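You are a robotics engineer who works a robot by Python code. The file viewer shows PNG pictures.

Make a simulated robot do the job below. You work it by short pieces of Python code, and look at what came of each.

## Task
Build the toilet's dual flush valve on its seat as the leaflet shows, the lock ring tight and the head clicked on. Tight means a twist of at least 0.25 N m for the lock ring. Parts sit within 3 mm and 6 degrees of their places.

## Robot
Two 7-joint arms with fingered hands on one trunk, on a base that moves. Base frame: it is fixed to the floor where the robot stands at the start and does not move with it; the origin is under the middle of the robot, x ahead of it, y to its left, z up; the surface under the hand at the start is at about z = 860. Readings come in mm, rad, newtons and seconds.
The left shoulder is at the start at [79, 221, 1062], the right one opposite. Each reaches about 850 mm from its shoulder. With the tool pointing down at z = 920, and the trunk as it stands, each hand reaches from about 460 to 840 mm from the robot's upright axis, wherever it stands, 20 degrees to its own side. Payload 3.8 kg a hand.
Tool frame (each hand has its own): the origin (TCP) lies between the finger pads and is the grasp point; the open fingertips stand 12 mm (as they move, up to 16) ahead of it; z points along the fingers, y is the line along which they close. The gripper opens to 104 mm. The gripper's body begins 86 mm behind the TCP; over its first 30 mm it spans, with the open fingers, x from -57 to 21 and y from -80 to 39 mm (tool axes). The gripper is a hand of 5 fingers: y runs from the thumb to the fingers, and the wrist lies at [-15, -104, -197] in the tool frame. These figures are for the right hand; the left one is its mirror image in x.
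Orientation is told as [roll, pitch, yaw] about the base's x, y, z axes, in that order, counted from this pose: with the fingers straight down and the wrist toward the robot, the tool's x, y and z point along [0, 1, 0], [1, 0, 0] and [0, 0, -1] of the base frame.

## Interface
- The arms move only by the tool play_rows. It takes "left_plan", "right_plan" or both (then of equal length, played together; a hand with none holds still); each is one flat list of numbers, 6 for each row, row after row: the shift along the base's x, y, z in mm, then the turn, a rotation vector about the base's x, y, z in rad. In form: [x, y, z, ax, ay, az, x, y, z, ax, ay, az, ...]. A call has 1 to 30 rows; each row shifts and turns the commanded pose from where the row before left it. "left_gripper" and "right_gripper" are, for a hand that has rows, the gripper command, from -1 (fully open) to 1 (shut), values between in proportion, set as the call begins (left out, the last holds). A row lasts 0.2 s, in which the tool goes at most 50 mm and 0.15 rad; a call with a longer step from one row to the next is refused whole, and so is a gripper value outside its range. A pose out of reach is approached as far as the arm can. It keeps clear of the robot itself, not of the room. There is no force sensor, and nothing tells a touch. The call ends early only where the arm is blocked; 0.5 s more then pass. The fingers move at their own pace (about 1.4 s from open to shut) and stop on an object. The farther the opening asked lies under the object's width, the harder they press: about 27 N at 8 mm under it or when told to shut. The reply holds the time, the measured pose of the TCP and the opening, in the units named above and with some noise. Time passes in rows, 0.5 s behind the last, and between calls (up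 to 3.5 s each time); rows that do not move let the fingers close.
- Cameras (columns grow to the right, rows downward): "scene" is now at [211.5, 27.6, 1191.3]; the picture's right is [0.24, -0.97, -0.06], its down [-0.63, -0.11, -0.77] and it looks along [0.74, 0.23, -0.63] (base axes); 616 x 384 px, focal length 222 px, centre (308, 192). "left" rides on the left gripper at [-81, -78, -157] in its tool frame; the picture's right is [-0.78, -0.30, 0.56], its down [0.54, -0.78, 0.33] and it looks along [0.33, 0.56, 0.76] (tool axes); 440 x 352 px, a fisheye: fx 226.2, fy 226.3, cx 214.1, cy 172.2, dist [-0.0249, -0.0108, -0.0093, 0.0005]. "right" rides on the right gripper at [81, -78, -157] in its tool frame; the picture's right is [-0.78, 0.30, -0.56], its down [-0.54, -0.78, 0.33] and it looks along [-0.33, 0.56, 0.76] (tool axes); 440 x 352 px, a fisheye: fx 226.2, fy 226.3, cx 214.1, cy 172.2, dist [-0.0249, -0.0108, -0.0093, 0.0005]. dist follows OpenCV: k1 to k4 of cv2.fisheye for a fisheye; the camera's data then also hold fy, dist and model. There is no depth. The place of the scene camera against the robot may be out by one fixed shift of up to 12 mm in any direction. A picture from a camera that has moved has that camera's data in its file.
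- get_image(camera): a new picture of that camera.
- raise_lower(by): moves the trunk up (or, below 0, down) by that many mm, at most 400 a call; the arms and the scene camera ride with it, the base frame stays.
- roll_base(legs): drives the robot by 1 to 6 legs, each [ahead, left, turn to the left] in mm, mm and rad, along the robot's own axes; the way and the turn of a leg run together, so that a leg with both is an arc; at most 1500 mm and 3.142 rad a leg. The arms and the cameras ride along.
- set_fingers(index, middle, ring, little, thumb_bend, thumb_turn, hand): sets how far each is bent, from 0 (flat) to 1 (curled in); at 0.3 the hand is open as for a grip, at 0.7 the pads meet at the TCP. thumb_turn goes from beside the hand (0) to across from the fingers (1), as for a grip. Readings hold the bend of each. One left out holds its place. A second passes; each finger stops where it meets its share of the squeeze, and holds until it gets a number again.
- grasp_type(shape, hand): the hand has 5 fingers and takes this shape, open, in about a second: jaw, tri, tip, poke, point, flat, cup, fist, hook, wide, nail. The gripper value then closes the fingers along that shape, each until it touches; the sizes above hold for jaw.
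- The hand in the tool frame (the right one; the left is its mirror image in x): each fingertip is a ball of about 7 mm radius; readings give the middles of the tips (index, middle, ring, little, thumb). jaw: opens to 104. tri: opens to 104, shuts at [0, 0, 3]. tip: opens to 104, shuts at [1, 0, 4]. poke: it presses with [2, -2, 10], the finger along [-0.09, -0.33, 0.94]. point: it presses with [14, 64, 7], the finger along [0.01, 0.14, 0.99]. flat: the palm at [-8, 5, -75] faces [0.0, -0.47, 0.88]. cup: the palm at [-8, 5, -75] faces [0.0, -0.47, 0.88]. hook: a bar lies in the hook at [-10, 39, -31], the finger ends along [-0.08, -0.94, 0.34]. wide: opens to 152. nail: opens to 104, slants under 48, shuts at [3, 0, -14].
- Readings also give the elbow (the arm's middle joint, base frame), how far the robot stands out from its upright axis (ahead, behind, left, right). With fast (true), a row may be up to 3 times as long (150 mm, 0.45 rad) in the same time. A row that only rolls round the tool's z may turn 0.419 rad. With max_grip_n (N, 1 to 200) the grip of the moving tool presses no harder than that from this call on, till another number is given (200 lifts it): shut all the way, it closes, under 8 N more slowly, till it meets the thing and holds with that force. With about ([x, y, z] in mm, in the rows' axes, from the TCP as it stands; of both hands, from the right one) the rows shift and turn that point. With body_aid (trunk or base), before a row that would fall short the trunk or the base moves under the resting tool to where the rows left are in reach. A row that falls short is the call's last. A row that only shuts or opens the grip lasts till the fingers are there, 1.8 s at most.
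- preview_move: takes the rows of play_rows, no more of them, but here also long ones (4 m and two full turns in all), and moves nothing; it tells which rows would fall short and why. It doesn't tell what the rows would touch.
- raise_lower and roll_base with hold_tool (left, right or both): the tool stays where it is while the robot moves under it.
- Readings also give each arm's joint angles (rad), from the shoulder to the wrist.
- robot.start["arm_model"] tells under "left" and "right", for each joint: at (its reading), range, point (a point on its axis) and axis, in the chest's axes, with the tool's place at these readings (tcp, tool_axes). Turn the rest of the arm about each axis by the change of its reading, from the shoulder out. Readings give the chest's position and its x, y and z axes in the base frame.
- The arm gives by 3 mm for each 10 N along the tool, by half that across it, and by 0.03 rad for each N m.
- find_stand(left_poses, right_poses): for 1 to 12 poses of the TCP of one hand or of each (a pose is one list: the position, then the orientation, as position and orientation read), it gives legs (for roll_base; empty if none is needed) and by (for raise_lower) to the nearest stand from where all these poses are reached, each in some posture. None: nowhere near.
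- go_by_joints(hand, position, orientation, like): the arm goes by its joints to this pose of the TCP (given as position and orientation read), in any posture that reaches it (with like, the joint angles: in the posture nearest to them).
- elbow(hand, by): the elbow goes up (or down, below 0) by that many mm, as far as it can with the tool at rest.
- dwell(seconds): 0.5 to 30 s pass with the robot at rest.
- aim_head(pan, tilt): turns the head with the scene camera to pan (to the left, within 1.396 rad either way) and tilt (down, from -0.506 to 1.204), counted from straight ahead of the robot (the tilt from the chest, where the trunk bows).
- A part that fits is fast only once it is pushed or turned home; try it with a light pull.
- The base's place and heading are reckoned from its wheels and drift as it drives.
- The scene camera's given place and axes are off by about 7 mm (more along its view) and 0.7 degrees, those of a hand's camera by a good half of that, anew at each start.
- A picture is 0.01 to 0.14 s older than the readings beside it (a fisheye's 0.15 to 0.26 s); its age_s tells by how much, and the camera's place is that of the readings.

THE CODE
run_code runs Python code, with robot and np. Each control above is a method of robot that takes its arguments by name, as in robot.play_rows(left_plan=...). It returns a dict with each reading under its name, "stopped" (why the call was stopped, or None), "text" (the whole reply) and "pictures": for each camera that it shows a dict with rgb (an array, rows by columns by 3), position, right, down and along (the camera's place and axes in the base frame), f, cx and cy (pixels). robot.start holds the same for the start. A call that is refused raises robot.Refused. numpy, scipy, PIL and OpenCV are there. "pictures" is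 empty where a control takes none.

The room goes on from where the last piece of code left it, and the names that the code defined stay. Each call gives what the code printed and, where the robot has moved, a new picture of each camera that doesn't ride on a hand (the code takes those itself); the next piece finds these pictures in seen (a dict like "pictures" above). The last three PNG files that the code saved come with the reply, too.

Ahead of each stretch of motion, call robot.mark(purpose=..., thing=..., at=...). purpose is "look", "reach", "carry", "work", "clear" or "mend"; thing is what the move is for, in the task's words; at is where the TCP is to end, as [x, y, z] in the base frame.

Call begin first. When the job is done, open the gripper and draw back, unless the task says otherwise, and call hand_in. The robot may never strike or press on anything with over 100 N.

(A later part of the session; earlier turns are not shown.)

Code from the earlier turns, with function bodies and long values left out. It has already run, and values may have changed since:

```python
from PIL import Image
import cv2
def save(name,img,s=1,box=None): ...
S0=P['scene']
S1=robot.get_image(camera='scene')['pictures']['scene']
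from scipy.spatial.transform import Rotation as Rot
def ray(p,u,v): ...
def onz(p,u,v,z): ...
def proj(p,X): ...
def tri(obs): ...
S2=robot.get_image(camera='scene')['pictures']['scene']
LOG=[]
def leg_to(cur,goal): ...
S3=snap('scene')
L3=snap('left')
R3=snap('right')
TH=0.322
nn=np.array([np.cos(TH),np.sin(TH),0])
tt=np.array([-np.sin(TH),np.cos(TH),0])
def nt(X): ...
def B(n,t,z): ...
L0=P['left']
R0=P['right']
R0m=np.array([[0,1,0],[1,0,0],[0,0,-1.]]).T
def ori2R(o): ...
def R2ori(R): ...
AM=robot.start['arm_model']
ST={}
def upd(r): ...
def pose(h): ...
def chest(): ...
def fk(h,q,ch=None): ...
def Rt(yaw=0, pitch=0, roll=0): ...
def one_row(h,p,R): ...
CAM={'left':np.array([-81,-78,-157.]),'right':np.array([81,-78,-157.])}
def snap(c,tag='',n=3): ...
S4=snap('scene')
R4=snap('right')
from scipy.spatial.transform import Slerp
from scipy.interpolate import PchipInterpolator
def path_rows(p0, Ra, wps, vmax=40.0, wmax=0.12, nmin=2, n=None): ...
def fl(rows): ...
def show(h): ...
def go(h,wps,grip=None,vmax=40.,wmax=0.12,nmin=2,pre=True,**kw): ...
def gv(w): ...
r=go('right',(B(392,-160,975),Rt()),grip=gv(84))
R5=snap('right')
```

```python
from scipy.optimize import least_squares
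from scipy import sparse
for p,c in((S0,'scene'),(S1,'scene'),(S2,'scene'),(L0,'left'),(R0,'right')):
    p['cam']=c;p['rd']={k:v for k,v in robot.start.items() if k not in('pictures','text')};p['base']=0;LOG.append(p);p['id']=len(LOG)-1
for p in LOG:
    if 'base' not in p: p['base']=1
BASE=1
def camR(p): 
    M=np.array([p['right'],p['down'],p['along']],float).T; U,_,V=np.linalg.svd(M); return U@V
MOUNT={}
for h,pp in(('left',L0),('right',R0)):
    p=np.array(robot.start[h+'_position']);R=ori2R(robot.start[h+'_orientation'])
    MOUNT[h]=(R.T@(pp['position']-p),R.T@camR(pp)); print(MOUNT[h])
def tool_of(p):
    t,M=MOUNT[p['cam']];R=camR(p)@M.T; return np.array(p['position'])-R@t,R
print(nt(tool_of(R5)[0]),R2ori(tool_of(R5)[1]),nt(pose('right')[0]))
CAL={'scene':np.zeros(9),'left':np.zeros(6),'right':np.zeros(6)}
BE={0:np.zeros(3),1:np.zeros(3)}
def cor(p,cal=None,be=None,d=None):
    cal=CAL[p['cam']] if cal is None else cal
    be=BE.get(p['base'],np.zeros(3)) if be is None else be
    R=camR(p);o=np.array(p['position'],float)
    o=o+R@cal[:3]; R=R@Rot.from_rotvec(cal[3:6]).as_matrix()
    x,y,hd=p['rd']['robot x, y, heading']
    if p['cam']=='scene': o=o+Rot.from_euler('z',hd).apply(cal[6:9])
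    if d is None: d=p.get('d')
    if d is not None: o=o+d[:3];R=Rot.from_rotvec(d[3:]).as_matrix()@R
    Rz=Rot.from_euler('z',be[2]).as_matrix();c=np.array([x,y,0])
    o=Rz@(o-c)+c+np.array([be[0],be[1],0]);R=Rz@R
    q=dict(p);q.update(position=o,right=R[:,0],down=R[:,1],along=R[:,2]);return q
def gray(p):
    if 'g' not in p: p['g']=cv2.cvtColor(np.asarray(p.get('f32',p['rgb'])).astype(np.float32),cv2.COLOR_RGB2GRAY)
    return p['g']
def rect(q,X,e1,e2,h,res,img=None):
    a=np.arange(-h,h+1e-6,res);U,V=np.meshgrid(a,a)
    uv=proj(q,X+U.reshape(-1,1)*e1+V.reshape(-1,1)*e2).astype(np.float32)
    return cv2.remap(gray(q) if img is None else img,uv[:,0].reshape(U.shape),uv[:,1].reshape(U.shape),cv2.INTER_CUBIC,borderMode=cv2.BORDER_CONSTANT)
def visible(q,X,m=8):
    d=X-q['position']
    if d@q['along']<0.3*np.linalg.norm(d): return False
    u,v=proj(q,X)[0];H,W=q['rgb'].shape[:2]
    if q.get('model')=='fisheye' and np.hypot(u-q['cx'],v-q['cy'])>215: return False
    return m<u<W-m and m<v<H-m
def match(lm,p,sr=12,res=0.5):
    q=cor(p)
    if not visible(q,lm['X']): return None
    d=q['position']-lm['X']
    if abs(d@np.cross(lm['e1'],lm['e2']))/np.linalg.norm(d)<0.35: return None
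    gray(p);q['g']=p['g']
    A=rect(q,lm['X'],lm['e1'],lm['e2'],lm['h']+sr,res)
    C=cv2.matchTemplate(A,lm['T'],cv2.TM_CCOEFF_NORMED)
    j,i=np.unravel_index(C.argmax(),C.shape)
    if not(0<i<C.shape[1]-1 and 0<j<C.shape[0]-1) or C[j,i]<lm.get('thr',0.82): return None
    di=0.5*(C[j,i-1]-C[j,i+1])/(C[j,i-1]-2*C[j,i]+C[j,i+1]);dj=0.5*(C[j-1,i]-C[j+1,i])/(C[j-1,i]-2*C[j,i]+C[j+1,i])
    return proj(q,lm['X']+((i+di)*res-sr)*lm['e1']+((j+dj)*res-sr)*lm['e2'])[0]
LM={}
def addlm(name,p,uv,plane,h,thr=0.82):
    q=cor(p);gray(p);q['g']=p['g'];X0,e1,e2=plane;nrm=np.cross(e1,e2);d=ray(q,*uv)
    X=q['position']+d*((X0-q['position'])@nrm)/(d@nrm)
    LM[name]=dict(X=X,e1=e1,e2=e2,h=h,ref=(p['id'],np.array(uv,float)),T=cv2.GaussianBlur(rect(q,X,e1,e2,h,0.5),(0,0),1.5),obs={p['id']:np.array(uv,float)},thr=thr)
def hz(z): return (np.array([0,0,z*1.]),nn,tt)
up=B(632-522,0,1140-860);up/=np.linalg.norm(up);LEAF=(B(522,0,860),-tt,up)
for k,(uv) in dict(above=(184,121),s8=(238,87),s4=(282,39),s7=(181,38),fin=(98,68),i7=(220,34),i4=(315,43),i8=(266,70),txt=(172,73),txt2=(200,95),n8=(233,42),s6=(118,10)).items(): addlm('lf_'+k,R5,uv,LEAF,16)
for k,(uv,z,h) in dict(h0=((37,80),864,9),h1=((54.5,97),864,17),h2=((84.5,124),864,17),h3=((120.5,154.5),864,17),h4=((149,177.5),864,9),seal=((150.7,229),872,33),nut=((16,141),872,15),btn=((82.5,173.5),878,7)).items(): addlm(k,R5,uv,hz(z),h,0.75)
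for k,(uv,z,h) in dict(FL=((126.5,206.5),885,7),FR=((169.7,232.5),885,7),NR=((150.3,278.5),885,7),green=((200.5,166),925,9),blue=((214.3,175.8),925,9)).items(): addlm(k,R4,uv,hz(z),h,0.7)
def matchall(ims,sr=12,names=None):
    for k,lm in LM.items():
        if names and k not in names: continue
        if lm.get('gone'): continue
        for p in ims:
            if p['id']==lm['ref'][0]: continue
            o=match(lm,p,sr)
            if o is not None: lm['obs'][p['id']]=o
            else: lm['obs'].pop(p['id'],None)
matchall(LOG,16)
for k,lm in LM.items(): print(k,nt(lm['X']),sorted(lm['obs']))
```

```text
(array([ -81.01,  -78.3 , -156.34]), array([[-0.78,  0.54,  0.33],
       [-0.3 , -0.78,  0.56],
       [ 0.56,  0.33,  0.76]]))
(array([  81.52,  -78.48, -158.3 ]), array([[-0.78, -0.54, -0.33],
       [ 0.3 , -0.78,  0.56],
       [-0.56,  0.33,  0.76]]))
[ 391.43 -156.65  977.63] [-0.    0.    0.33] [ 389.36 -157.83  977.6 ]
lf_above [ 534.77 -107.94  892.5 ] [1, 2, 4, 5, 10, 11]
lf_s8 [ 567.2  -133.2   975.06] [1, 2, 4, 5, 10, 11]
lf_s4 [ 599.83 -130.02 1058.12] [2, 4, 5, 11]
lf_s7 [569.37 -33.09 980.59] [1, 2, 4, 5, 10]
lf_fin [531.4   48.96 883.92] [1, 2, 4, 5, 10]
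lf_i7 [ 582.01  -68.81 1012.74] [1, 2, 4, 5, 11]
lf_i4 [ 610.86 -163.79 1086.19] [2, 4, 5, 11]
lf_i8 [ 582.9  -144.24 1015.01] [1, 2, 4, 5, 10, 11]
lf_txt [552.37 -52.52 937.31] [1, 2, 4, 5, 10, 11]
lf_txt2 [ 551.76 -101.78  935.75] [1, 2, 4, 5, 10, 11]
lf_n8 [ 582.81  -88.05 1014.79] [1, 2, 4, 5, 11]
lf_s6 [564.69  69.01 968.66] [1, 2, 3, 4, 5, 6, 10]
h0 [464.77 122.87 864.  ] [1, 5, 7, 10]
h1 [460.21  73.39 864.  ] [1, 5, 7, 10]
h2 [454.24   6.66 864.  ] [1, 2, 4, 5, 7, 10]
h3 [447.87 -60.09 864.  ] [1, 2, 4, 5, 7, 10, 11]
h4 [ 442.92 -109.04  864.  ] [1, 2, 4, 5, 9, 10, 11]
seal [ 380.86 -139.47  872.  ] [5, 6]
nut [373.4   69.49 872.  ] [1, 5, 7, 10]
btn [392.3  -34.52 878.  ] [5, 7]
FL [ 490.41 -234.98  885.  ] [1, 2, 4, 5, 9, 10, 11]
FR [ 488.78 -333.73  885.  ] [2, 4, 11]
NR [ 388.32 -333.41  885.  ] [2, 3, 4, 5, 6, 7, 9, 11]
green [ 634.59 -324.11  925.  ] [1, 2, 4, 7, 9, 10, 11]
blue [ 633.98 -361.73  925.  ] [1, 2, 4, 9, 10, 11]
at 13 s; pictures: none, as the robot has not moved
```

```python
print('cmd',B(392,-160,975)-np.array([512.5,-121.2,1138.3]),'cam',tool_of(R5)[0]-tool_of(R4)[0], 'read',pose('right')[0]-np.array([512.5,-121.2,1138.3]))
print(np.round(R2ori(tool_of(R4)[1]),4).tolist(),np.round(R2ori(tool_of(R5)[1]),4).tolist())
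TIPOBS=[]  # (picture, tool point, uv, sigma)
def BA(verbose=True,sd=(0.5,0.0015),refbase=1):
    names=[k for k,l in LM.items() if len(l['obs'])>=2]
    ids=sorted({i for k in names for i in LM[k]['obs']})
    bases=sorted({LOG[i]['base'] for i in ids}-{refbase})
    off={'scene':0,'left':9,'right':15};nb=21;ni=nb+3*len(bases);nl=ni+6*len(ids)
    x0=np.r_[CAL['scene'],CAL['left'],CAL['right'],np.array([BE.get(b,np.zeros(3)) for b in bases]).ravel(),np.zeros(6*len(ids)),np.array([LM[k]['X'] for k in names]).ravel()]
    per={i:[(j,LM[k]['obs'][i]) for j,k in enumerate(names) if i in LM[k]['obs']] for i in ids}
    sig=np.r_[[5,5,7,.009,.009,.009,7,7,7],[3,3,4,.005,.005,.005]*2,[15,15,.02]*len(bases),([sd[0]]*3+[sd[1]]*3)*len(ids)]
    def cam(x,a,i):
        p=LOG[i];c=p['cam'];b=p['base']
        return cor(p,x[off[c]:off[c]+(9 if c=='scene' else 6)],x[nb+3*bases.index(b):][:3] if b in bases else np.zeros(3),x[ni+6*a:][:6])
    def res(x):
        out=[];X=x[nl:].reshape(-1,3)
        for a,i in enumerate(ids):
            e=(proj(cam(x,a,i),X[[j for j,_ in per[i]]])-np.array([o for _,o in per[i]]))/0.3
            r=np.linalg.norm(e,axis=1,keepdims=True)+1e-9; e=e*np.sqrt(4*np.log1p(r*r/4))/r
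            out.append(e.ravel())
        out.append(x[:nl]/sig)
        for p,T,uv,s in TIPOBS:
            t,M=MOUNT[p['cam']];c=x[off[p['cam']]:][:6];Rc=M@Rot.from_rotvec(c[3:]).as_matrix()
            q=dict(p);q.update(position=t+M@c[:3],right=Rc[:,0],down=Rc[:,1],along=Rc[:,2]);out.append((proj(q,T)[0]-uv)/s)
        return np.concatenate(out)
    m=len(res(x0));J=sparse.lil_matrix((m,len(x0)));r=0
    for a,i in enumerate(ids):
        for j,_ in per[i]:
            c=LOG[i]['cam'];J[r:r+2,off[c]:off[c]+(9 if c=='scene' else 6)]=1
            if LOG[i]['base'] in bases: k=nb+3*bases.index(LOG[i]['base']);J[r:r+2,k:k+3]=1
            J[r:r+2,ni+6*a:ni+6*a+6]=1;J[r:r+2,nl+3*j:nl+3*j+3]=1;r+=2
    for k in range(nl): J[r+k,k]=1
    J[r+nl:,9:21]=1
    from scipy.optimize._numdiff import approx_derivative,group_columns
    J=J.tocsr();g=group_columns(J);xs=np.r_[sig,np.ones(len(x0)-nl)*3]
    jac=lambda x:approx_derivative(res,x,method='2-point',abs_step=xs*1e-4,sparsity=(J,g)).toarray()
    s=least_squares(res,x0,jac=jac,x_scale=xs,max_nfev=40);x=s.x
    cov=np.sqrt(np.diag(np.linalg.inv(s.jac.T@s.jac+1e-9*np.eye(len(x)))))
    CAL['scene']=x[:9];CAL['left']=x[9:15];CAL['right']=x[15:21]
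    for a,b in enumerate(bases): BE[b]=x[nb+3*a:][:3]
    for a,i in enumerate(ids): LOG[i]['d']=x[ni+6*a:][:6]
    for j,k in enumerate(names):
        LM[k]['X']=x[nl+3*j:][:3];LM[k]['sd']=cov[nl+3*j:][:3]
        l=LM[k];p=LOG[l['ref'][0]];q=cor(p);q['g']=gray(p);d=ray(q,*l['ref'][1]);X=q['position']+d*((l['X']-q['position'])@d)
        l['T']=cv2.GaussianBlur(rect(q,X,l['e1'],l['e2'],l['h'],0.5),(0,0),1.5)
    if verbose:
        for c in off: 
            n=9 if c=='scene' else 6;sc=np.array([1,1,1,1e3,1e3,1e3,1,1,1])[:n];print(c,CAL[c]*sc,'+-',cov[off[c]:off[c]+n]*sc)
        print({b:BE[b]*[1,1,1e3] for b in bases})
        for i in ids[-12:]:
            e=np.array([proj(cor(LOG[i]),LM[names[j]]['X'])[0]-o for j,o in per[i]]);print(i,LOG[i]['cam'],len(e),'med px',round(np.median(np.linalg.norm(e,axis=1)),2),'d',LOG[i]['d']*[1,1,1,1e3,1e3,1e3])
BA(False);matchall(LOG,8);BA()
for k,lm in LM.items(): print(k,nt(lm['X']),lm.get('sd'),sorted(lm['obs']))
def toolcam(p):
    t,M=MOUNT[p['cam']];c=CAL[p['cam']];Rc=M@Rot.from_rotvec(c[3:]).as_matrix()
    q=dict(p);q.update(position=t+M@c[:3],right=Rc[:,0],down=Rc[:,1],along=Rc[:,2]);return q
def draw(name,p,curves,s=4,box=None,q=None,gam=1.0,dots=[]):
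    q=q or cor(p);H,W=p['rgb'].shape[:2];box=box or (0,0,W,H);box=tuple(int(b) for b in box)
    img=(255*(np.asarray(p.get('f32',p['rgb']))/255.)**gam).astype(np.uint8)
    im=np.array(Image.fromarray(img).crop(box).resize(((box[2]-box[0])*s,(box[3]-box[1])*s),Image.BICUBIC))
    cols=[(0,255,0),(255,0,255),(0,255,255),(255,255,0),(0,80,255),(255,128,0)]
    for i,C in enumerate(curves):
        uv=(proj(q,C)-box[:2]+0.5)*s
        for a in uv: cv2.circle(im,(int(a[0]),int(a[1])),1 if len(uv)>5 else 3,cols[i%6],-1)
    if name: Image.fromarray(im).save(name)
    return im
def circ(c,r,ax=(0,0,1),n=60):
    ax=np.array(ax,float);ax/=np.linalg.norm(ax);e1=np.cross(ax,[0,1,0] if abs(ax[1])<0.9 else [1,0,0]);e1/=np.linalg.norm(e1);e2=np.cross(ax,e1)
    a=np.linspace(0,2*np.pi,n,endpoint=False);return np.array(c)+r*(np.outer(np.cos(a),e1)+np.outer(np.sin(a),e2))
def tipcirc(p):
    q=toolcam(p);return q,[circ(T,7,np.array(T)-q['position'],30) for T in np.array(p['rd'][p['cam']+'_fingertips'])]
q,C=tipcirc(R5);draw('a.png',R5,C,8,(150,130,300,290),q,0.6)
q,C=tipcirc(R4);draw('b.png',R4,C,8,(150,130,300,300),q,0.6)
```

```text
cmd [ -90.01   93.48 -163.3 ] cam [ -91.99   96.76 -161.78] read [ -93.2   94.7 -160.7]
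[0.0012, -0.0001, 0.3272] [-0.0013, 0.001, 0.3262]
scene [  1.43   0.86   7.89 -12.49   5.06  14.22  -0.42  -6.37  -7.66] +- [0.73 3.19 1.91 1.66 2.81 1.8  2.75 2.48 3.95]
left [-1.4   2.58  1.34 -6.66  0.66 -1.2 ] +- [2.18 2.13 2.56 2.56 2.8  2.4 ]
right [ 2.72 -0.92 -0.6  -1.48  3.38  3.36] +- [2.16 2.13 2.56 2.78 2.05 2.06]
{0: array([1.01, 0.02, 2.19])}
0 scene 12 med px 0.08 d [-0.03  0.1  -0.09  0.03  0.17  0.3 ]
1 left 21 med px 0.1 d [ 0.11  0.18 -0.25  0.61  0.01  0.52]
2 right 20 med px 0.09 d [ 0.14 -0.09 -0.2  -0.44 -0.5  -0.31]
3 scene 23 med px 0.07 d [-0.16 -0.02  0.03  0.21  0.25  0.51]
4 right 20 med px 0.09 d [ 0.12 -0.08 -0.19 -0.45 -0.52 -0.33]
5 right 21 med px 0.1 d [-0.1  -0.2   0.08 -0.29  0.86 -0.43]
6 scene 19 med px 0.08 d [-0.09  0.11 -0.06  0.13  0.38  0.43]
7 scene 21 med px 0.05 d [-0.1  -0.12  0.1   0.19  0.03 -0.99]
8 scene 11 med px 0.06 d [ 0.14 -0.01  0.03 -0.17 -0.49 -0.18]
9 scene 6 med px 0.11 d [ 0.16 -0.17 -0.05 -0.12  0.01 -0.46]
10 left 21 med px 0.12 d [-0.2  -0.06  0.23 -0.51  0.65 -0.12]
11 right 16 med px 0.06 d [-0.    0.36  0.36  1.06 -0.39  0.66]
lf_above [ 528.94 -109.92  902.65] [2.48 2.34 2.88] [0, 1, 2, 3, 4, 5, 6, 7, 8, 10, 11]
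lf_s8 [ 571.83 -137.12  975.36] [2.51 2.36 2.76] [1, 2, 3, 4, 5, 7, 10, 11]
lf_s4 [ 617.4  -136.45 1056.09] [2.54 2.37 2.65] [1, 2, 3, 4, 5, 7, 10, 11]
lf_s7 [575.76 -35.26 980.25] [2.49 2.36 2.74] [0, 1, 2, 3, 4, 5, 6, 7, 8, 10]
lf_fin [525.78  42.03 895.2 ] [2.47 2.4  2.93] [0, 1, 2, 3, 4, 5, 6, 7, 8, 10]
lf_i7 [ 592.23  -71.51 1010.84] [2.5  2.36 2.69] [0, 1, 2, 3, 4, 5, 6, 7, 8, 10, 11]
lf_i4 [ 634.22 -173.83 1084.85] [2.58 2.39 2.62] [1, 2, 3, 4, 5, 7, 10, 11]
lf_i8 [ 592.42 -149.68 1013.75] [2.53 2.36 2.7 ] [1, 2, 3, 4, 5, 7, 10, 11]
lf_txt [551.73 -55.62 941.51] [2.47 2.35 2.81] [0, 1, 2, 3, 4, 5, 6, 8, 10, 11]
lf_txt2 [ 550.41 -104.47  940.33] [2.49 2.35 2.83] [1, 2, 3, 4, 5, 10, 11]
lf_n8 [ 593.17  -91.51 1013.21] [2.5  2.36 2.7 ] [1, 2, 3, 4, 5, 6, 7, 10, 11]
lf_s6 [570.06  67.96 968.89] [2.49 2.44 2.78] [0, 1, 2, 3, 4, 5, 6, 7, 8, 10]
h0 [469.64 123.71 862.03] [2.45 2.47 3.02] [0, 1, 3, 5, 6, 7, 8, 10]
h1 [464.62  73.03 862.11] [2.43 2.39 3.01] [0, 1, 3, 5, 6, 7, 8, 10]
h2 [457.84   5.1  862.52] [2.41 2.32 2.99] [0, 1, 2, 3, 4, 5, 6, 7, 8, 10]
h3 [451.01 -62.51 862.57] [2.4  2.29 2.98] [0, 1, 2, 3, 4, 5, 6, 7, 8, 10, 11]
h4 [ 446.21 -112.22  862.32] [2.41 2.28 2.97] [0, 1, 2, 3, 4, 5, 6, 7, 8, 9, 10, 11]
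seal [ 382.99 -142.83  870.1 ] [2.43 2.27 3.12] [5, 6]
nut [375.75  68.64 872.18] [2.36 2.31 2.99] [0, 1, 3, 5, 6, 7, 10]
btn [395.77 -35.86 875.91] [2.52 2.39 3.76] [5]
FL [ 494.73 -238.32  878.05] [2.53 2.38 2.95] [1, 2, 3, 4, 5, 6, 7, 9, 10, 11]
FR [ 492.83 -339.57  878.38] [2.65 2.49 2.99] [2, 3, 4, 6, 7, 9, 11]
NR [ 390.47 -338.65  878.76] [2.53 2.44 2.96] [2, 3, 4, 5, 6, 7, 9, 11]
green [ 653.68 -336.13  904.04] [2.94 2.62 2.96] [1, 2, 3, 4, 6, 7, 9, 10, 11]
blue [ 652.5  -376.1   903.89] [2.99 2.67 2.97] [1, 2, 3, 4, 6, 7, 9, 10, 11]
at 13 s; pictures: a.png, b.png
```

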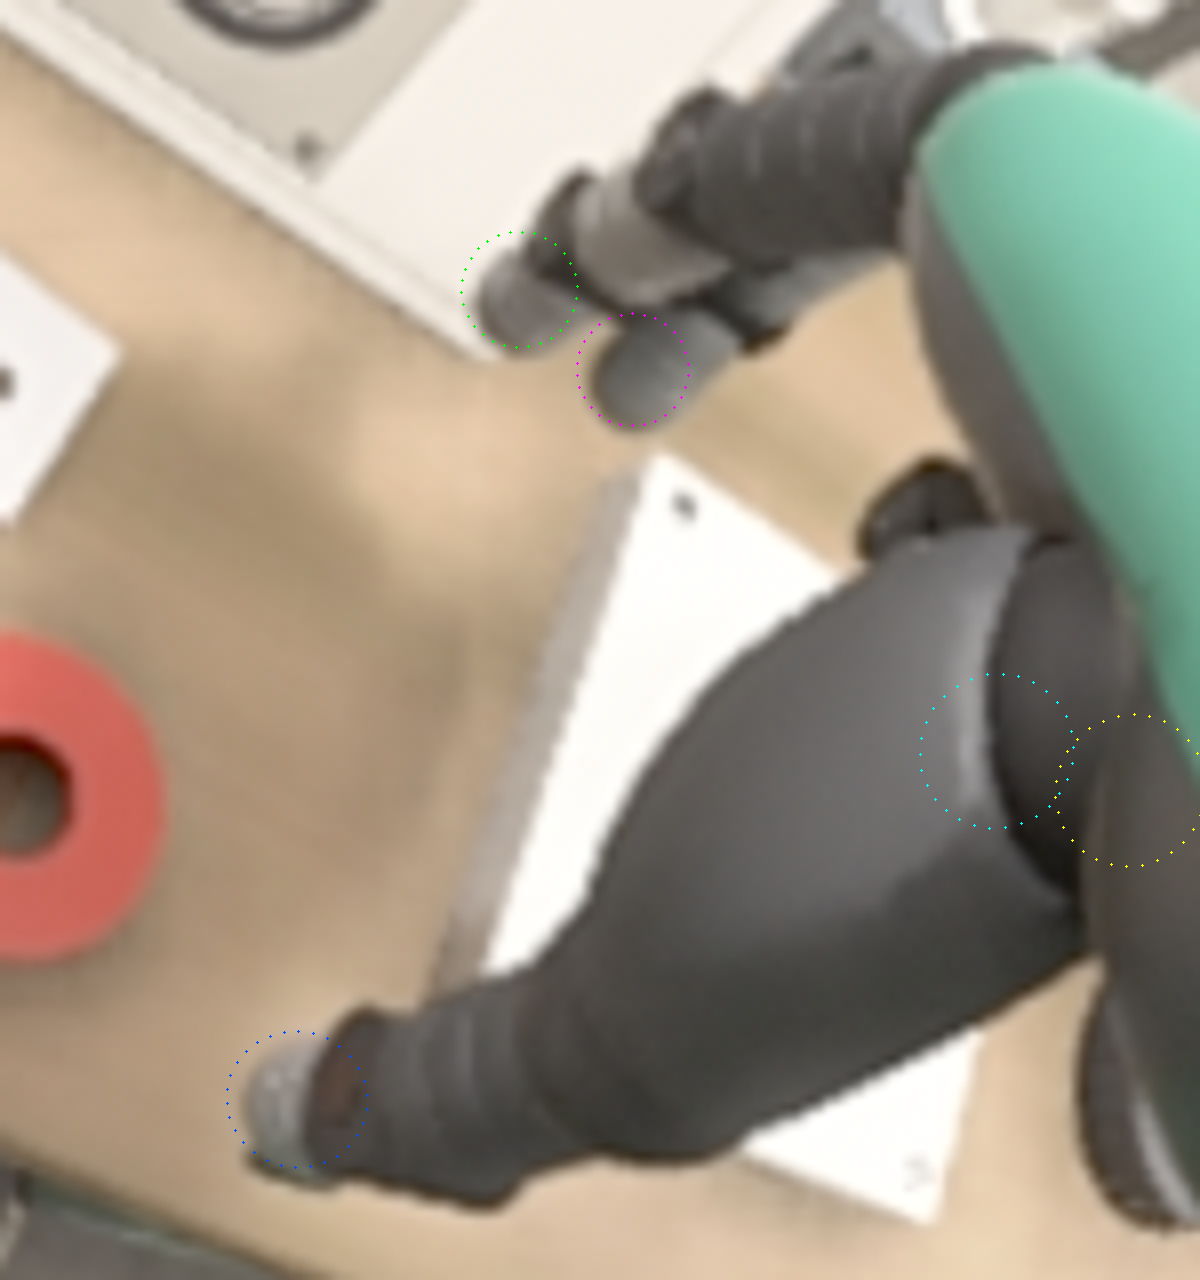

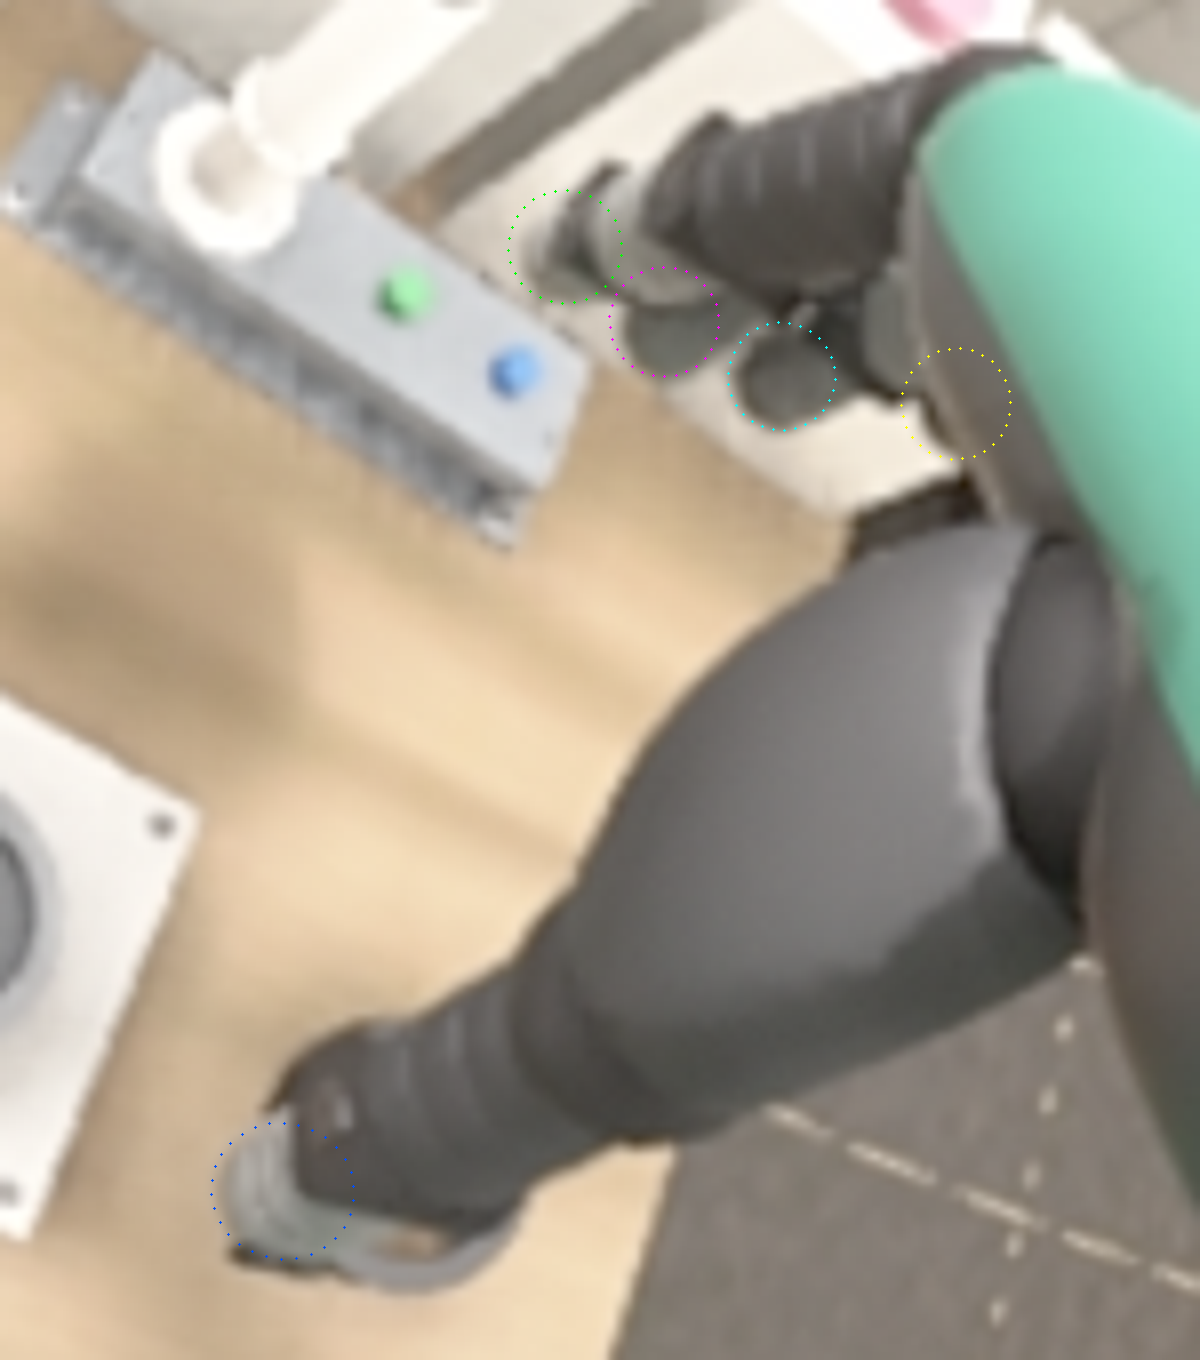

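```python
Mr=MOUNT['right'][1];Ml=MOUNT['left'][1];Fx=np.diag([-1,1,1.])
Mavg=Rot.from_matrix([Mr,Fx@Ml@Fx]).mean().as_matrix()
MOUNT['right']=(np.array([81.25,-78.3,-157.3]),Mavg);MOUNT['left']=(np.array([-81.25,-78.3,-157.3]),Fx@Mavg@Fx)
T5=np.array(R5['rd']['right_fingertips']);T4=np.array(R4['rd']['right_fingertips'])
TIPOBS[:]=[(R5,T5[0],np.array([215.1,167.4]),1.),(R5,T5[1],np.array([229.1,177.6]),1.),(R5,T5[4],np.array([186.6,268.2]),1.5),(R4,T4[2],np.array([247.6,177.4]),1.)]
BA(sd=(0.25,0.0007))
from scipy.ndimage import map_coordinates,gaussian_filter1d
def edges(p,q,pts,nrm,w=2.5,sign=0,ch=None):
    # pts: 3D points on predicted edge; nrm: 3D outward directions. returns px, px-normal, strength
    img=np.asarray(p.get('f32',p['rgb']),float)
    if ch is not None: img=(img@np.array(ch,float))[...,None]
    a=proj(q,pts);n=nrm
    s=np.arange(-w-1,w+1.01,0.125);U=a[:,None,:]+s[None,:,None]*n[:,None,:]
    Pf=np.stack([map_coordinates(img[...,k],[U[...,1],U[...,0]],order=3,mode='nearest') for k in range(img.shape[2])],-1)
    G=gaussian_filter1d(Pf,3,axis=1,order=1)*8
    g=np.linalg.norm(G,axis=2) if sign==0 else sign*G.mean(2)
    g=g[:,8:-8];s=s[8:-8];k=g.argmax(1);ok=(k>0)&(k<len(s)-1)
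    return a+s[k][:,None]*n,g[np.arange(len(k)),k]*ok
def fitcirc(specs,x0,model,iters=3,w=2.5,prior=None,verbose=True,gmin=6):
    # specs: list of (picture, key, dict(arc=(a0,a1) deg in table frame, sign, ch)); model(x,key)->(centre,radius,axis)
    x=np.array(x0,float)
    def pts(x,key,ang):
        c,r,ax=model(x,key);ax=np.array(ax,float)/np.linalg.norm(ax);e1=nn-ax*(ax@nn);e1/=np.linalg.norm(e1);e2=np.cross(ax,e1)
        D=np.outer(np.cos(ang),e1)+np.outer(np.sin(ang),e2);T=-np.outer(np.sin(ang),e1)+np.outer(np.cos(ang),e2);return c+r*D,D,T
    for it in range(iters):
        data=[]
        for p,key,o in specs:
            q=o.get('q') or cor(p);arcs=o.get('arc',(0,360));arcs=[arcs] if np.ndim(arcs)==1 else arcs
            ang=np.radians(np.concatenate([np.arange(a0,a1,5.) for a0,a1 in arcs]))
            Pn,D,T=pts(x,key,ang);a=proj(q,Pn);tg=proj(q,Pn+0.1*T)-a;n=np.c_[tg[:,1],-tg[:,0]];n/=np.linalg.norm(n,axis=1,keepdims=True)
            n*=np.sign(np.sum(n*(proj(q,Pn+0.1*D)-a),1))[:,None]
            e,g=edges(p,q,Pn,n,o.get('w',w) if it==0 else min(o.get('w',w),1.5),o.get('sign',0),o.get('ch'));ok=g>gmin
            data.append((q,key,ang[ok],e[ok],n[ok]))
        def res(x,split=False):
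            out=[np.sum((proj(q,pts(x,key,ang)[0])-e)*n,1) if len(ang) else np.zeros(0) for q,key,ang,e,n in data]
            if split: return out
            if prior is not None: out.append(0.5*np.array(prior(x)))
            return np.concatenate(out)
        x=least_squares(res,x,loss='soft_l1',f_scale=0.25).x
    if verbose: print(' fit',x,[(d[0].get('id'),d[1],len(r),round(float(np.median(np.abs(r))),2) if len(r) else None) for d,r in zip(data,res(x,True))])
    return x
Z=np.array([0,0,1.]);RED=(1,-1,0)
m=lambda x,k:(B(*x[:3]),x[3],Z)
xs=fitcirc([(R5,0,dict(ch=RED,sign=-1)),(R4,0,dict(ch=RED,sign=-1)),(R0,0,dict(ch=RED,sign=-1)),(L3,0,dict(ch=RED,sign=-1)),(S0,0,dict(ch=RED,sign=-1,arc=(-80,80))),(S2,0,dict(ch=RED,sign=-1,arc=(-80,80))),(S4,0,dict(ch=RED,sign=-1,arc=(-80,80)))],[383,-143,870,25],m)
for k in('FL','FR','NR','h4','green','blue'): print(k,nt(LM[k]['X']))
c0=nt((LM['FL']['X']+LM['NR']['X'])/2);print(c0)
def sheet(name,ims):
    H=max(i.shape[0] for i in ims);Image.fromarray(np.hstack([np.pad(i,((0,H-i.shape[0]),(0,4),(0,0))) for i in ims])).save(name)
def around(p,X,r,curves=[],size=480,gam=1.0):
    q=cor(p);u,v=proj(q,X)[0];e=np.abs(proj(q,circ(X,r,X-q['position']))-[u,v]).max();e=int(np.ceil(e))
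    s=max(1,int(round(size/(2*e))));return draw(None,p,curves,s,(int(u)-e,int(v)-e,int(u)+e,int(v)+e),q,gam)
C=[circ(B(*xs[:3]),xs[3]),circ(B(*xs[:3]),10)]
sheet('a.png',[around(p,B(*xs[:3]),36,C) for p in(R5,S2,S4)])
C=[circ(B(c0[0],c0[1],896),34),circ(B(c0[0],c0[1],896),27)]
sheet('b.png',[around(p,B(c0[0],c0[1],890),44,C) for p in(R4,S2,S0)])
```

```text
scene [  1.6    0.42   7.6  -12.73   5.76  14.7    0.76  -4.76  -7.3 ] +- [0.6  2.57 1.48 1.28 2.35 1.38 1.54 1.64 3.14]
left [-2.82  1.95  1.73 -6.8   0.49 -0.76] +- [1.44 1.13 1.64 2.16 2.49 1.96]
right [ 2.5  -2.52 -0.99 -1.84  3.76  4.28] +- [0.61 0.74 1.87 2.46 1.63 1.53]
{0: array([0.53, 0.27, 2.01])}
0 scene 12 med px 0.07 d [-0.03  0.08 -0.04  0.11  0.15  0.26]
1 left 21 med px 0.11 d [ 0.08  0.16 -0.09  0.5  -0.14  0.24]
2 right 20 med px 0.09 d [ 0.1  -0.11 -0.1  -0.41 -0.25 -0.2 ]
3 scene 23 med px 0.08 d [-0.1   0.05 -0.    0.15  0.21  0.38]
4 right 20 med px 0.09 d [ 0.09 -0.11 -0.1  -0.42 -0.25 -0.21]
5 right 21 med px 0.11 d [-0.07 -0.15 -0.01 -0.27  0.35 -0.23]
6 scene 19 med px 0.09 d [-0.07  0.09 -0.06  0.11  0.31  0.38]
7 scene 21 med px 0.07 d [-0.03 -0.12  0.05  0.01 -0.02 -0.66]
8 scene 11 med px 0.06 d [ 0.09 -0.03  0.06 -0.08 -0.37 -0.15]
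9 scene 6 med px 0.1 d [ 0.06 -0.12 -0.02 -0.23 -0.02 -0.32]
10 left 21 med px 0.12 d [-0.13 -0.1   0.09 -0.4   0.4  -0.16]
11 right 16 med px 0.11 d [ 0.01  0.38  0.22  1.05 -0.23  0.49]
 fit [ 384.21 -141.92  872.17   25.6 ] [(5, 0, 72, 0.12), (4, 0, 72, 0.12), (11, 0, 72, 0.13), (1, 0, 72, 0.13), (7, 0, 32, 0.12), (9, 0, 32, 0.01), (3, 0, 32, 0.12)]
FL [ 495.61 -237.18  879.03]
FR [ 493.54 -338.33  879.46]
NR [ 391.3  -337.32  879.83]
h4 [ 447.21 -111.11  863.36]
green [ 654.29 -335.05  905.05]
blue [ 653.12 -375.01  904.86]
[ 443.46 -287.25  879.43]
at 13 s; pictures: a.png, b.png
```

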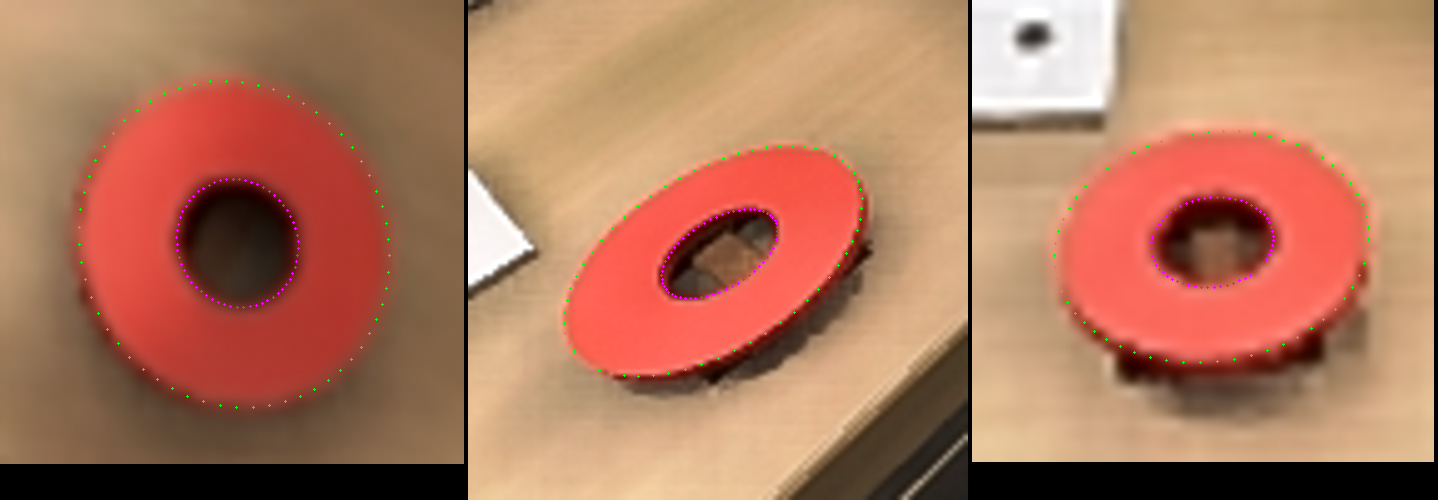

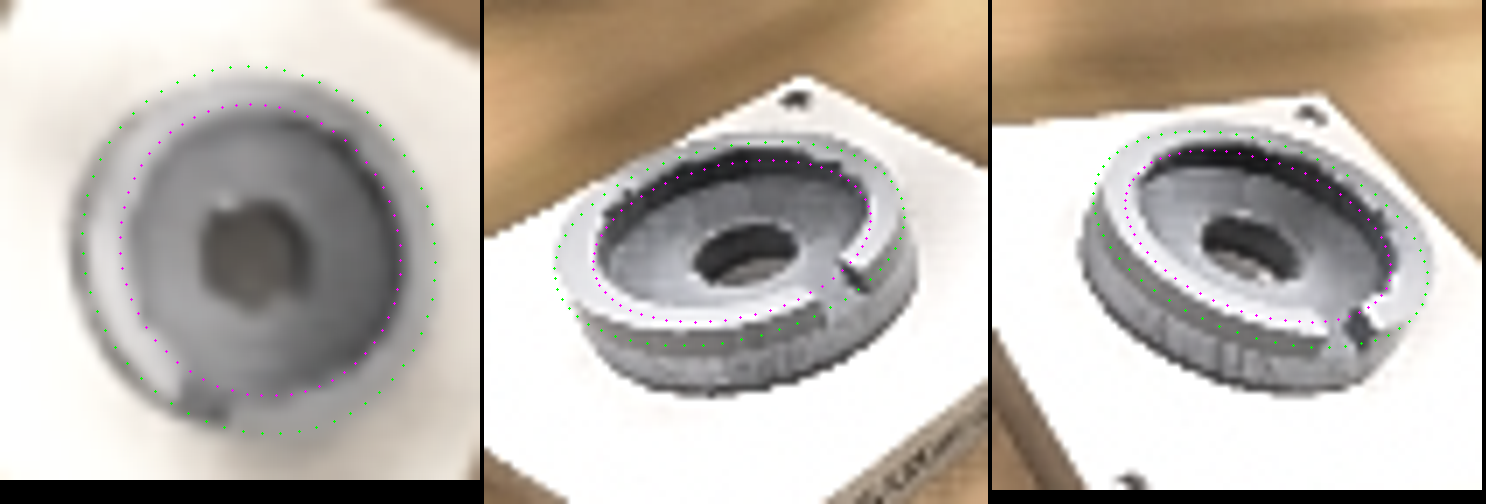

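```python
def m(x,k):
    z,r={'in':(x[2],x[3]),'out':(x[2],x[4]),'hole':(x[5],x[6]),'floor':(x[5],x[3]),'foot':(x[7],x[8])}[k]
    return B(x[0],x[1],z),r,Z
sp=[]
for p in(S0,S2,S4): sp+=[(p,'in',dict(sign=1,arc=[(-160,160)],w=1.5)),(p,'hole',dict(sign=1,w=1.5))]
sp+=[(S2,'out',dict(sign=-1,arc=[(60,160)],w=1.5)),(S0,'out',dict(sign=-1,arc=[(60,160)],w=1.5)),(S4,'out',dict(sign=-1,arc=[(100,160),(200,240)],w=1.5))]
for p in(R4,R0): sp+=[(p,'in',dict(sign=1,arc=[(-160,160)],w=1.5)),(p,'hole',dict(sign=1,w=1.5))]
xe=fitcirc(sp,[443.5,-287.3,899,26.5,33,890,10,879,33],m)
C=[circ(*m(xe,k)) for k in('in','out','hole','floor','foot')]
sheet('b.png',[around(p,B(c0[0],c0[1],890),44,C) for p in(R4,S2,S0)])
sheet('a.png',[around(p,B(c0[0],c0[1],890),44,C) for p in(R0,S4,L3)])
```

```text
fit [ 442.7  -287.51  899.97   26.46   32.96  890.48   10.49  879.     33.  ] [(7, 'in', 64, 0.13), (7, 'hole', 68, 0.13), (9, 'in', 64, 0.25), (9, 'hole', 72, 0.12), (3, 'in', 62, 0.13), (3, 'hole', 72, 0.25), (9, 'out', 17, 0.12), (7, 'out', 20, 0.13), (3, 'out', 19, 0.12), (4, 'in', 64, 0.13), (4, 'hole', 72, 0.25), (11, 'in', 64, 0.13), (11, 'hole', 72, 0.62)]
at 13 s; pictures: b.png, a.png
```

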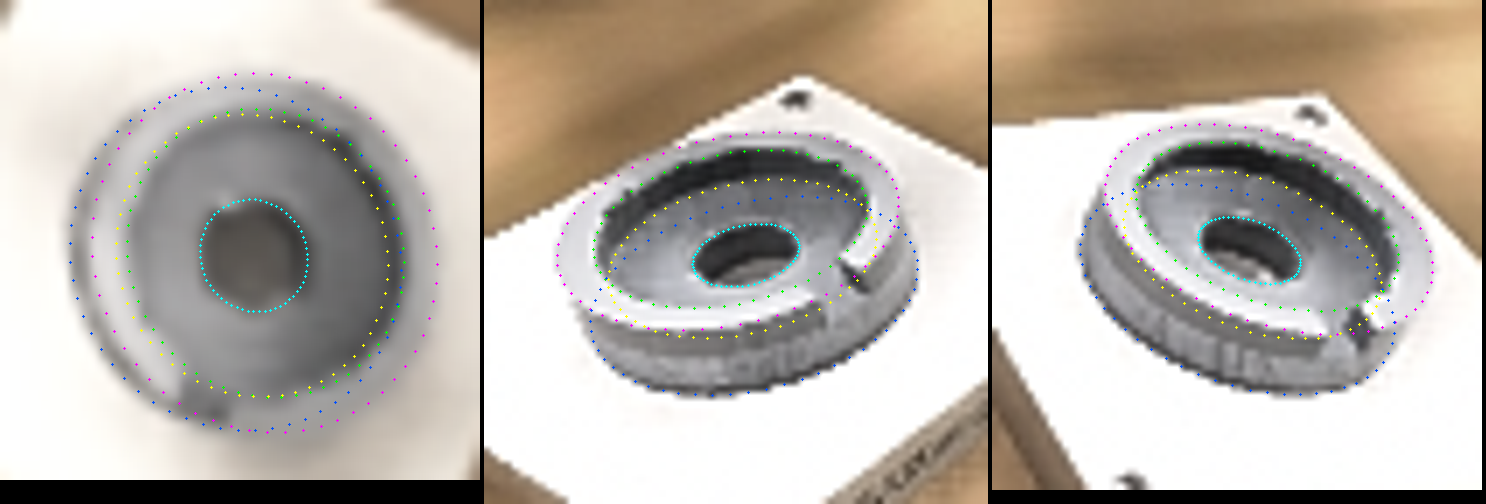

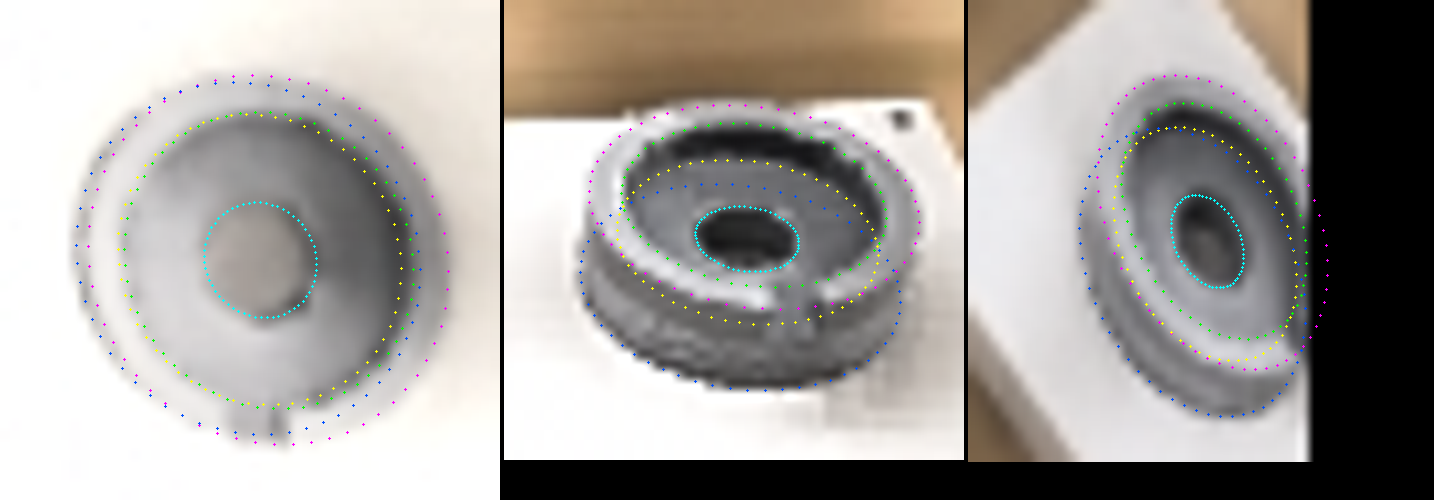

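```python
SEAT=B(443.0,-287.4,900.0); SEAL=B(*xs[:3])
def pose(h):
    p=dict(robot.get_image(camera=h)['pictures'][h]);p['cam']=h;return tool_of(p)
def snap(c,tag='',n=3):
    ims=[]
    for i in range(n):
        r=robot.get_image(camera=c); p=dict(r['pictures'][c]); ims.append(p['rgb'].astype(np.float32))
    p['f32']=np.mean(ims,0);p['rgb']=np.clip(p['f32']+0.5,0,255).astype(np.uint8)
    p['cam']=c; p['tag']=tag;p['base']=BASE
    p['rd']=dict(ST); LOG.append(p); p['id']=len(LOG)-1
    return p
def show(h):
    p,R=pose(h); e=np.degrees(R2ori(R)-[0,0,TH])
    print(h,'ntz',nt(p),'rpy',e,'open',ST[h+'_opening'],'q',ST[h+'_joint angles'],'elb',nt(ST[h+'_elbow']),'t',ST['clock']);return p,R
def go(h,wps,grip=None,vmax=40.,wmax=0.12,nmin=2,pre=True,**kw):
    if isinstance(wps,tuple): wps=[wps]
    p0,Ra=pose(h); rows=path_rows(p0,Ra,wps,vmax,wmax,nmin)
    for i in range(0,len(rows),30):
        a={h+'_plan':fl(rows[i:i+30])}
        if pre:
            t=robot.preview_move(**a)['text']
            if 'short' in t.split('\n')[0]: print('PREVIEW:',t); return None
        if grip is not None: a[h+'_gripper']=float(grip)
        r=upd(robot.play_rows(**a,**kw))
        if r['stopped']: break
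    p,R=show(h); print('  err ntz',nt(p-wps[-1][0]),'deg',np.degrees(nt(Rot.from_matrix(R@wps[-1][1].T).as_rotvec()))); return r
go('right',(SEAL+B(-0.5,0,22),Rt()),grip=gv(68),vmax=25)
R6=snap('right');S6=snap('scene')
print(ST['right_fingertips'])
q,C=tipcirc(R6);q=cor(R6);p,R=tool_of(R6)
C=[circ(p+R@np.array(T),6,p+R@np.array(T)-q['position'],30) for T in np.array(ST['right_fingertips'])[[0,1,4]]]+[circ(SEAL,25.5)]
sheet('a.png',[around(R6,SEAL,55,C,700,0.7),around(S6,SEAL+[0,0,15],55,C,700,0.7)])
```

```text
right ntz [ 384.64 -145.59  891.54] rpy [ 0.23 -0.05 -0.31] open 66.0 q [1.758, 0.564, -1.419, 2.084, -2.204, 1.648, -1.682] elb [ 232.91 -486.2  1049.8 ] t 14.0
  err ntz [ 0.93 -3.67 -2.62] deg [ 0.23 -0.05 -0.31]
[[9.0, 39.2, 3.4], [-9.3, 38.7, 3.5], [-24.8, -7.1, -56.1], [-35.5, -8.1, -62.5], [0.4, -38.4, 3.1]]
at 14 s; pictures: scene, a.png
```

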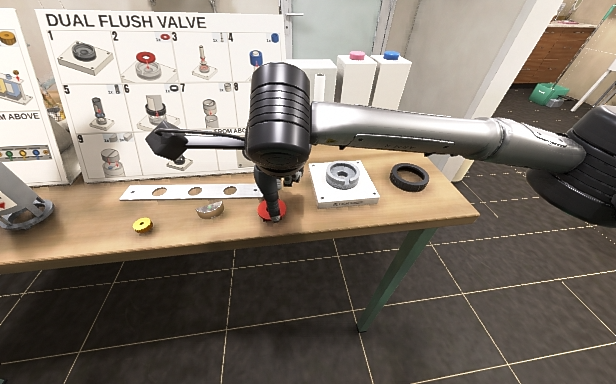

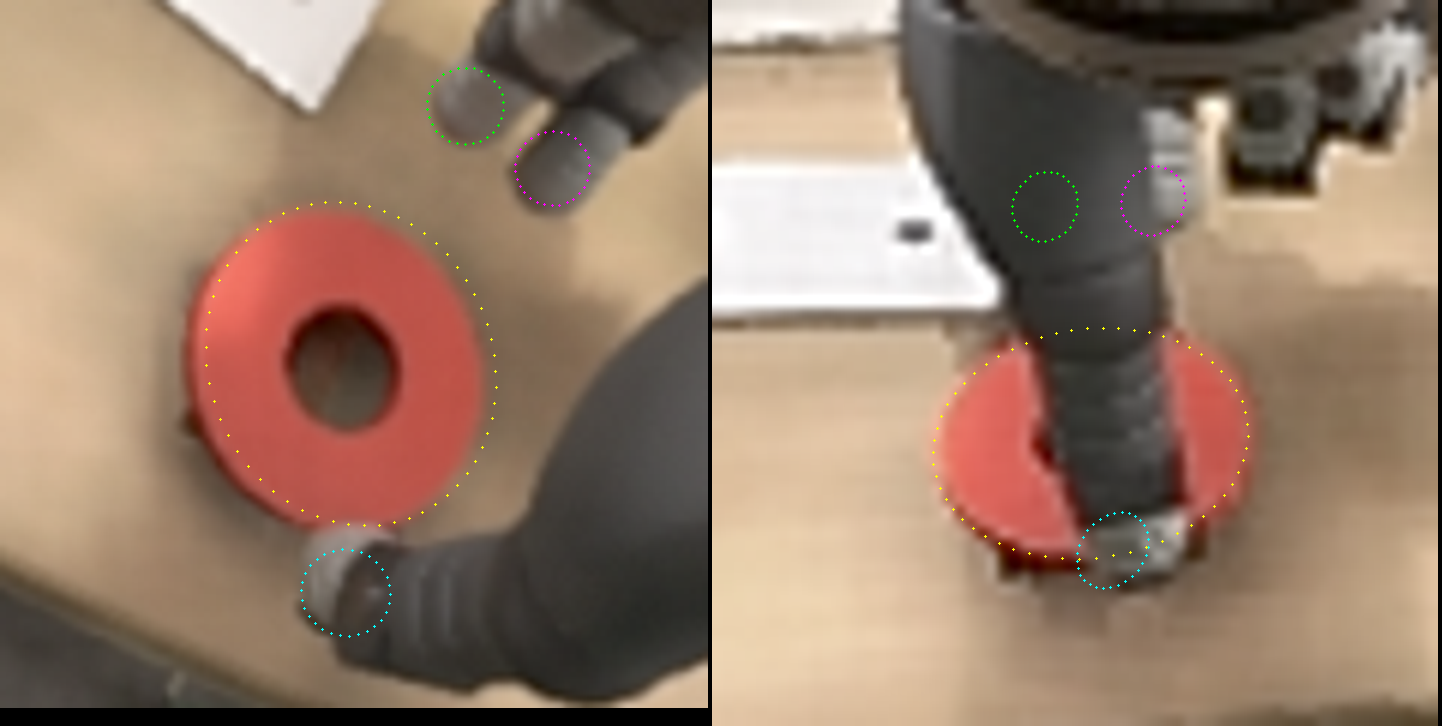

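```python
print(nt(ST['right_position']),nt(tool_of(R6)[0]),nt(pose('right')[0]),nt(fk('right',ST['right_joint angles'])[0]),np.degrees(np.array(ST['right_orientation'])-[0,0,TH]))
for p in (R4,R5): print(nt(p['rd']['right_position']),nt(tool_of(p)[0]),nt(fk('right',p['rd']['right_joint angles'],(np.array(p['rd']['chest position']),np.array(p['rd']['chest axes']).T))[0]))
def reloc(p,sr=8,sd=(2,0.005),verbose=True,skip=()):
    p['d']=None
    for it in range(2):
        ob=[(k,match(l,p,sr if it==0 else 4)) for k,l in LM.items() if not l.get('gone') and len(l['obs'])>=3 and k not in skip];ob=[(k,o) for k,o in ob if o is not None]
        if len(ob)<2: print('reloc: too few',len(ob)); return
        X=np.array([LM[k]['X'] for k,_ in ob]);O=np.array([o for _,o in ob]);sg=np.array([sd[0]]*3+[sd[1]]*3)
        def res(d):
            e=(proj(cor(p,d=d),X)-O)/0.15;r=np.linalg.norm(e,axis=1,keepdims=True)+1e-9
            return np.r_[(e*np.sqrt(4*np.log1p(r*r/4))/r).ravel(),d/sg]
        d0=least_squares(lambda d:np.r_[(proj(cor(p,d=d),X)-O).ravel()/0.5,d/sg],np.zeros(6),x_scale=sg,loss='soft_l1').x
        s=least_squares(res,d0,x_scale=sg);p['d']=s.x
    e=np.linalg.norm(proj(cor(p),X)-O,axis=1)
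    p['lm']={k:o for (k,o),ee in zip(ob,e) if ee<0.6}
    if verbose: print('reloc',p['id'],p['cam'],len(p['lm']),'/',len(ob),'med',round(np.median(e),2),'d ntz',nt(s.x[:3]),'mrad',nt(s.x[3:])*1e3)
def true_tool(p):
    q=cor(p);c=toolcam(p);R=camR(q)@camR(c).T;return q['position']-R@c['position'],R
LM['seal']['gone']=True
reloc(R6);reloc(S6)
print(R6['lm'].keys(),nt(true_tool(R6)[0]),np.degrees(R2ori(true_tool(R6)[1])-[0,0,TH]))
m=lambda x,k:(B(*x[:3]),x[3],Z)
fitcirc([(R6,0,dict(ch=RED,sign=-1,arc=(-150,60))),(S0,0,dict(ch=RED,sign=-1,arc=(-80,80))),(S2,0,dict(ch=RED,sign=-1,arc=(-80,80))),(S4,0,dict(ch=RED,sign=-1,arc=(-80,80)))],xs,m)
save('a.png',R6['rgb'],3)
```

```text
[ 382.79 -147.2   892.5 ] [ 384.64 -145.59  891.54] [ 384.64 -145.59  891.54] [ 384.25 -147.84  893.13] [-0.06 -0.06 -0.29]
[ 447.8  -277.16 1138.3 ] [ 447.8  -277.25 1140.36] [ 447.71 -277.4  1141.16]
[ 389.36 -157.83  977.6 ] [ 391.16 -156.35  978.57] [ 389.87 -157.84  978.32]
reloc 12 right 12 / 12 med 0.08 d ntz [ 1.6  -0.67  4.1 ] mrad [-1.76  4.89  1.98]
reloc 13 scene 14 / 14 med 0.06 d ntz [-0.28  0.29 -0.35] mrad [ 0.13 -0.52  0.18]
dict_keys(['lf_above', 'lf_s8', 'lf_fin', 'lf_i4', 'lf_i8', 'lf_txt', 'lf_txt2', 'h1', 'h2', 'h3', 'h4', 'nut']) [ 385.61 -146.39  895.42] [ 0.13  0.23 -0.2 ]
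 fit [ 384.03 -142.04  872.83   25.48] [(12, 0, 42, 0.13), (7, 0, 32, 0.01), (9, 0, 32, 0.13), (3, 0, 32, 0.01)]
at 14 s; pictures: a.png
```

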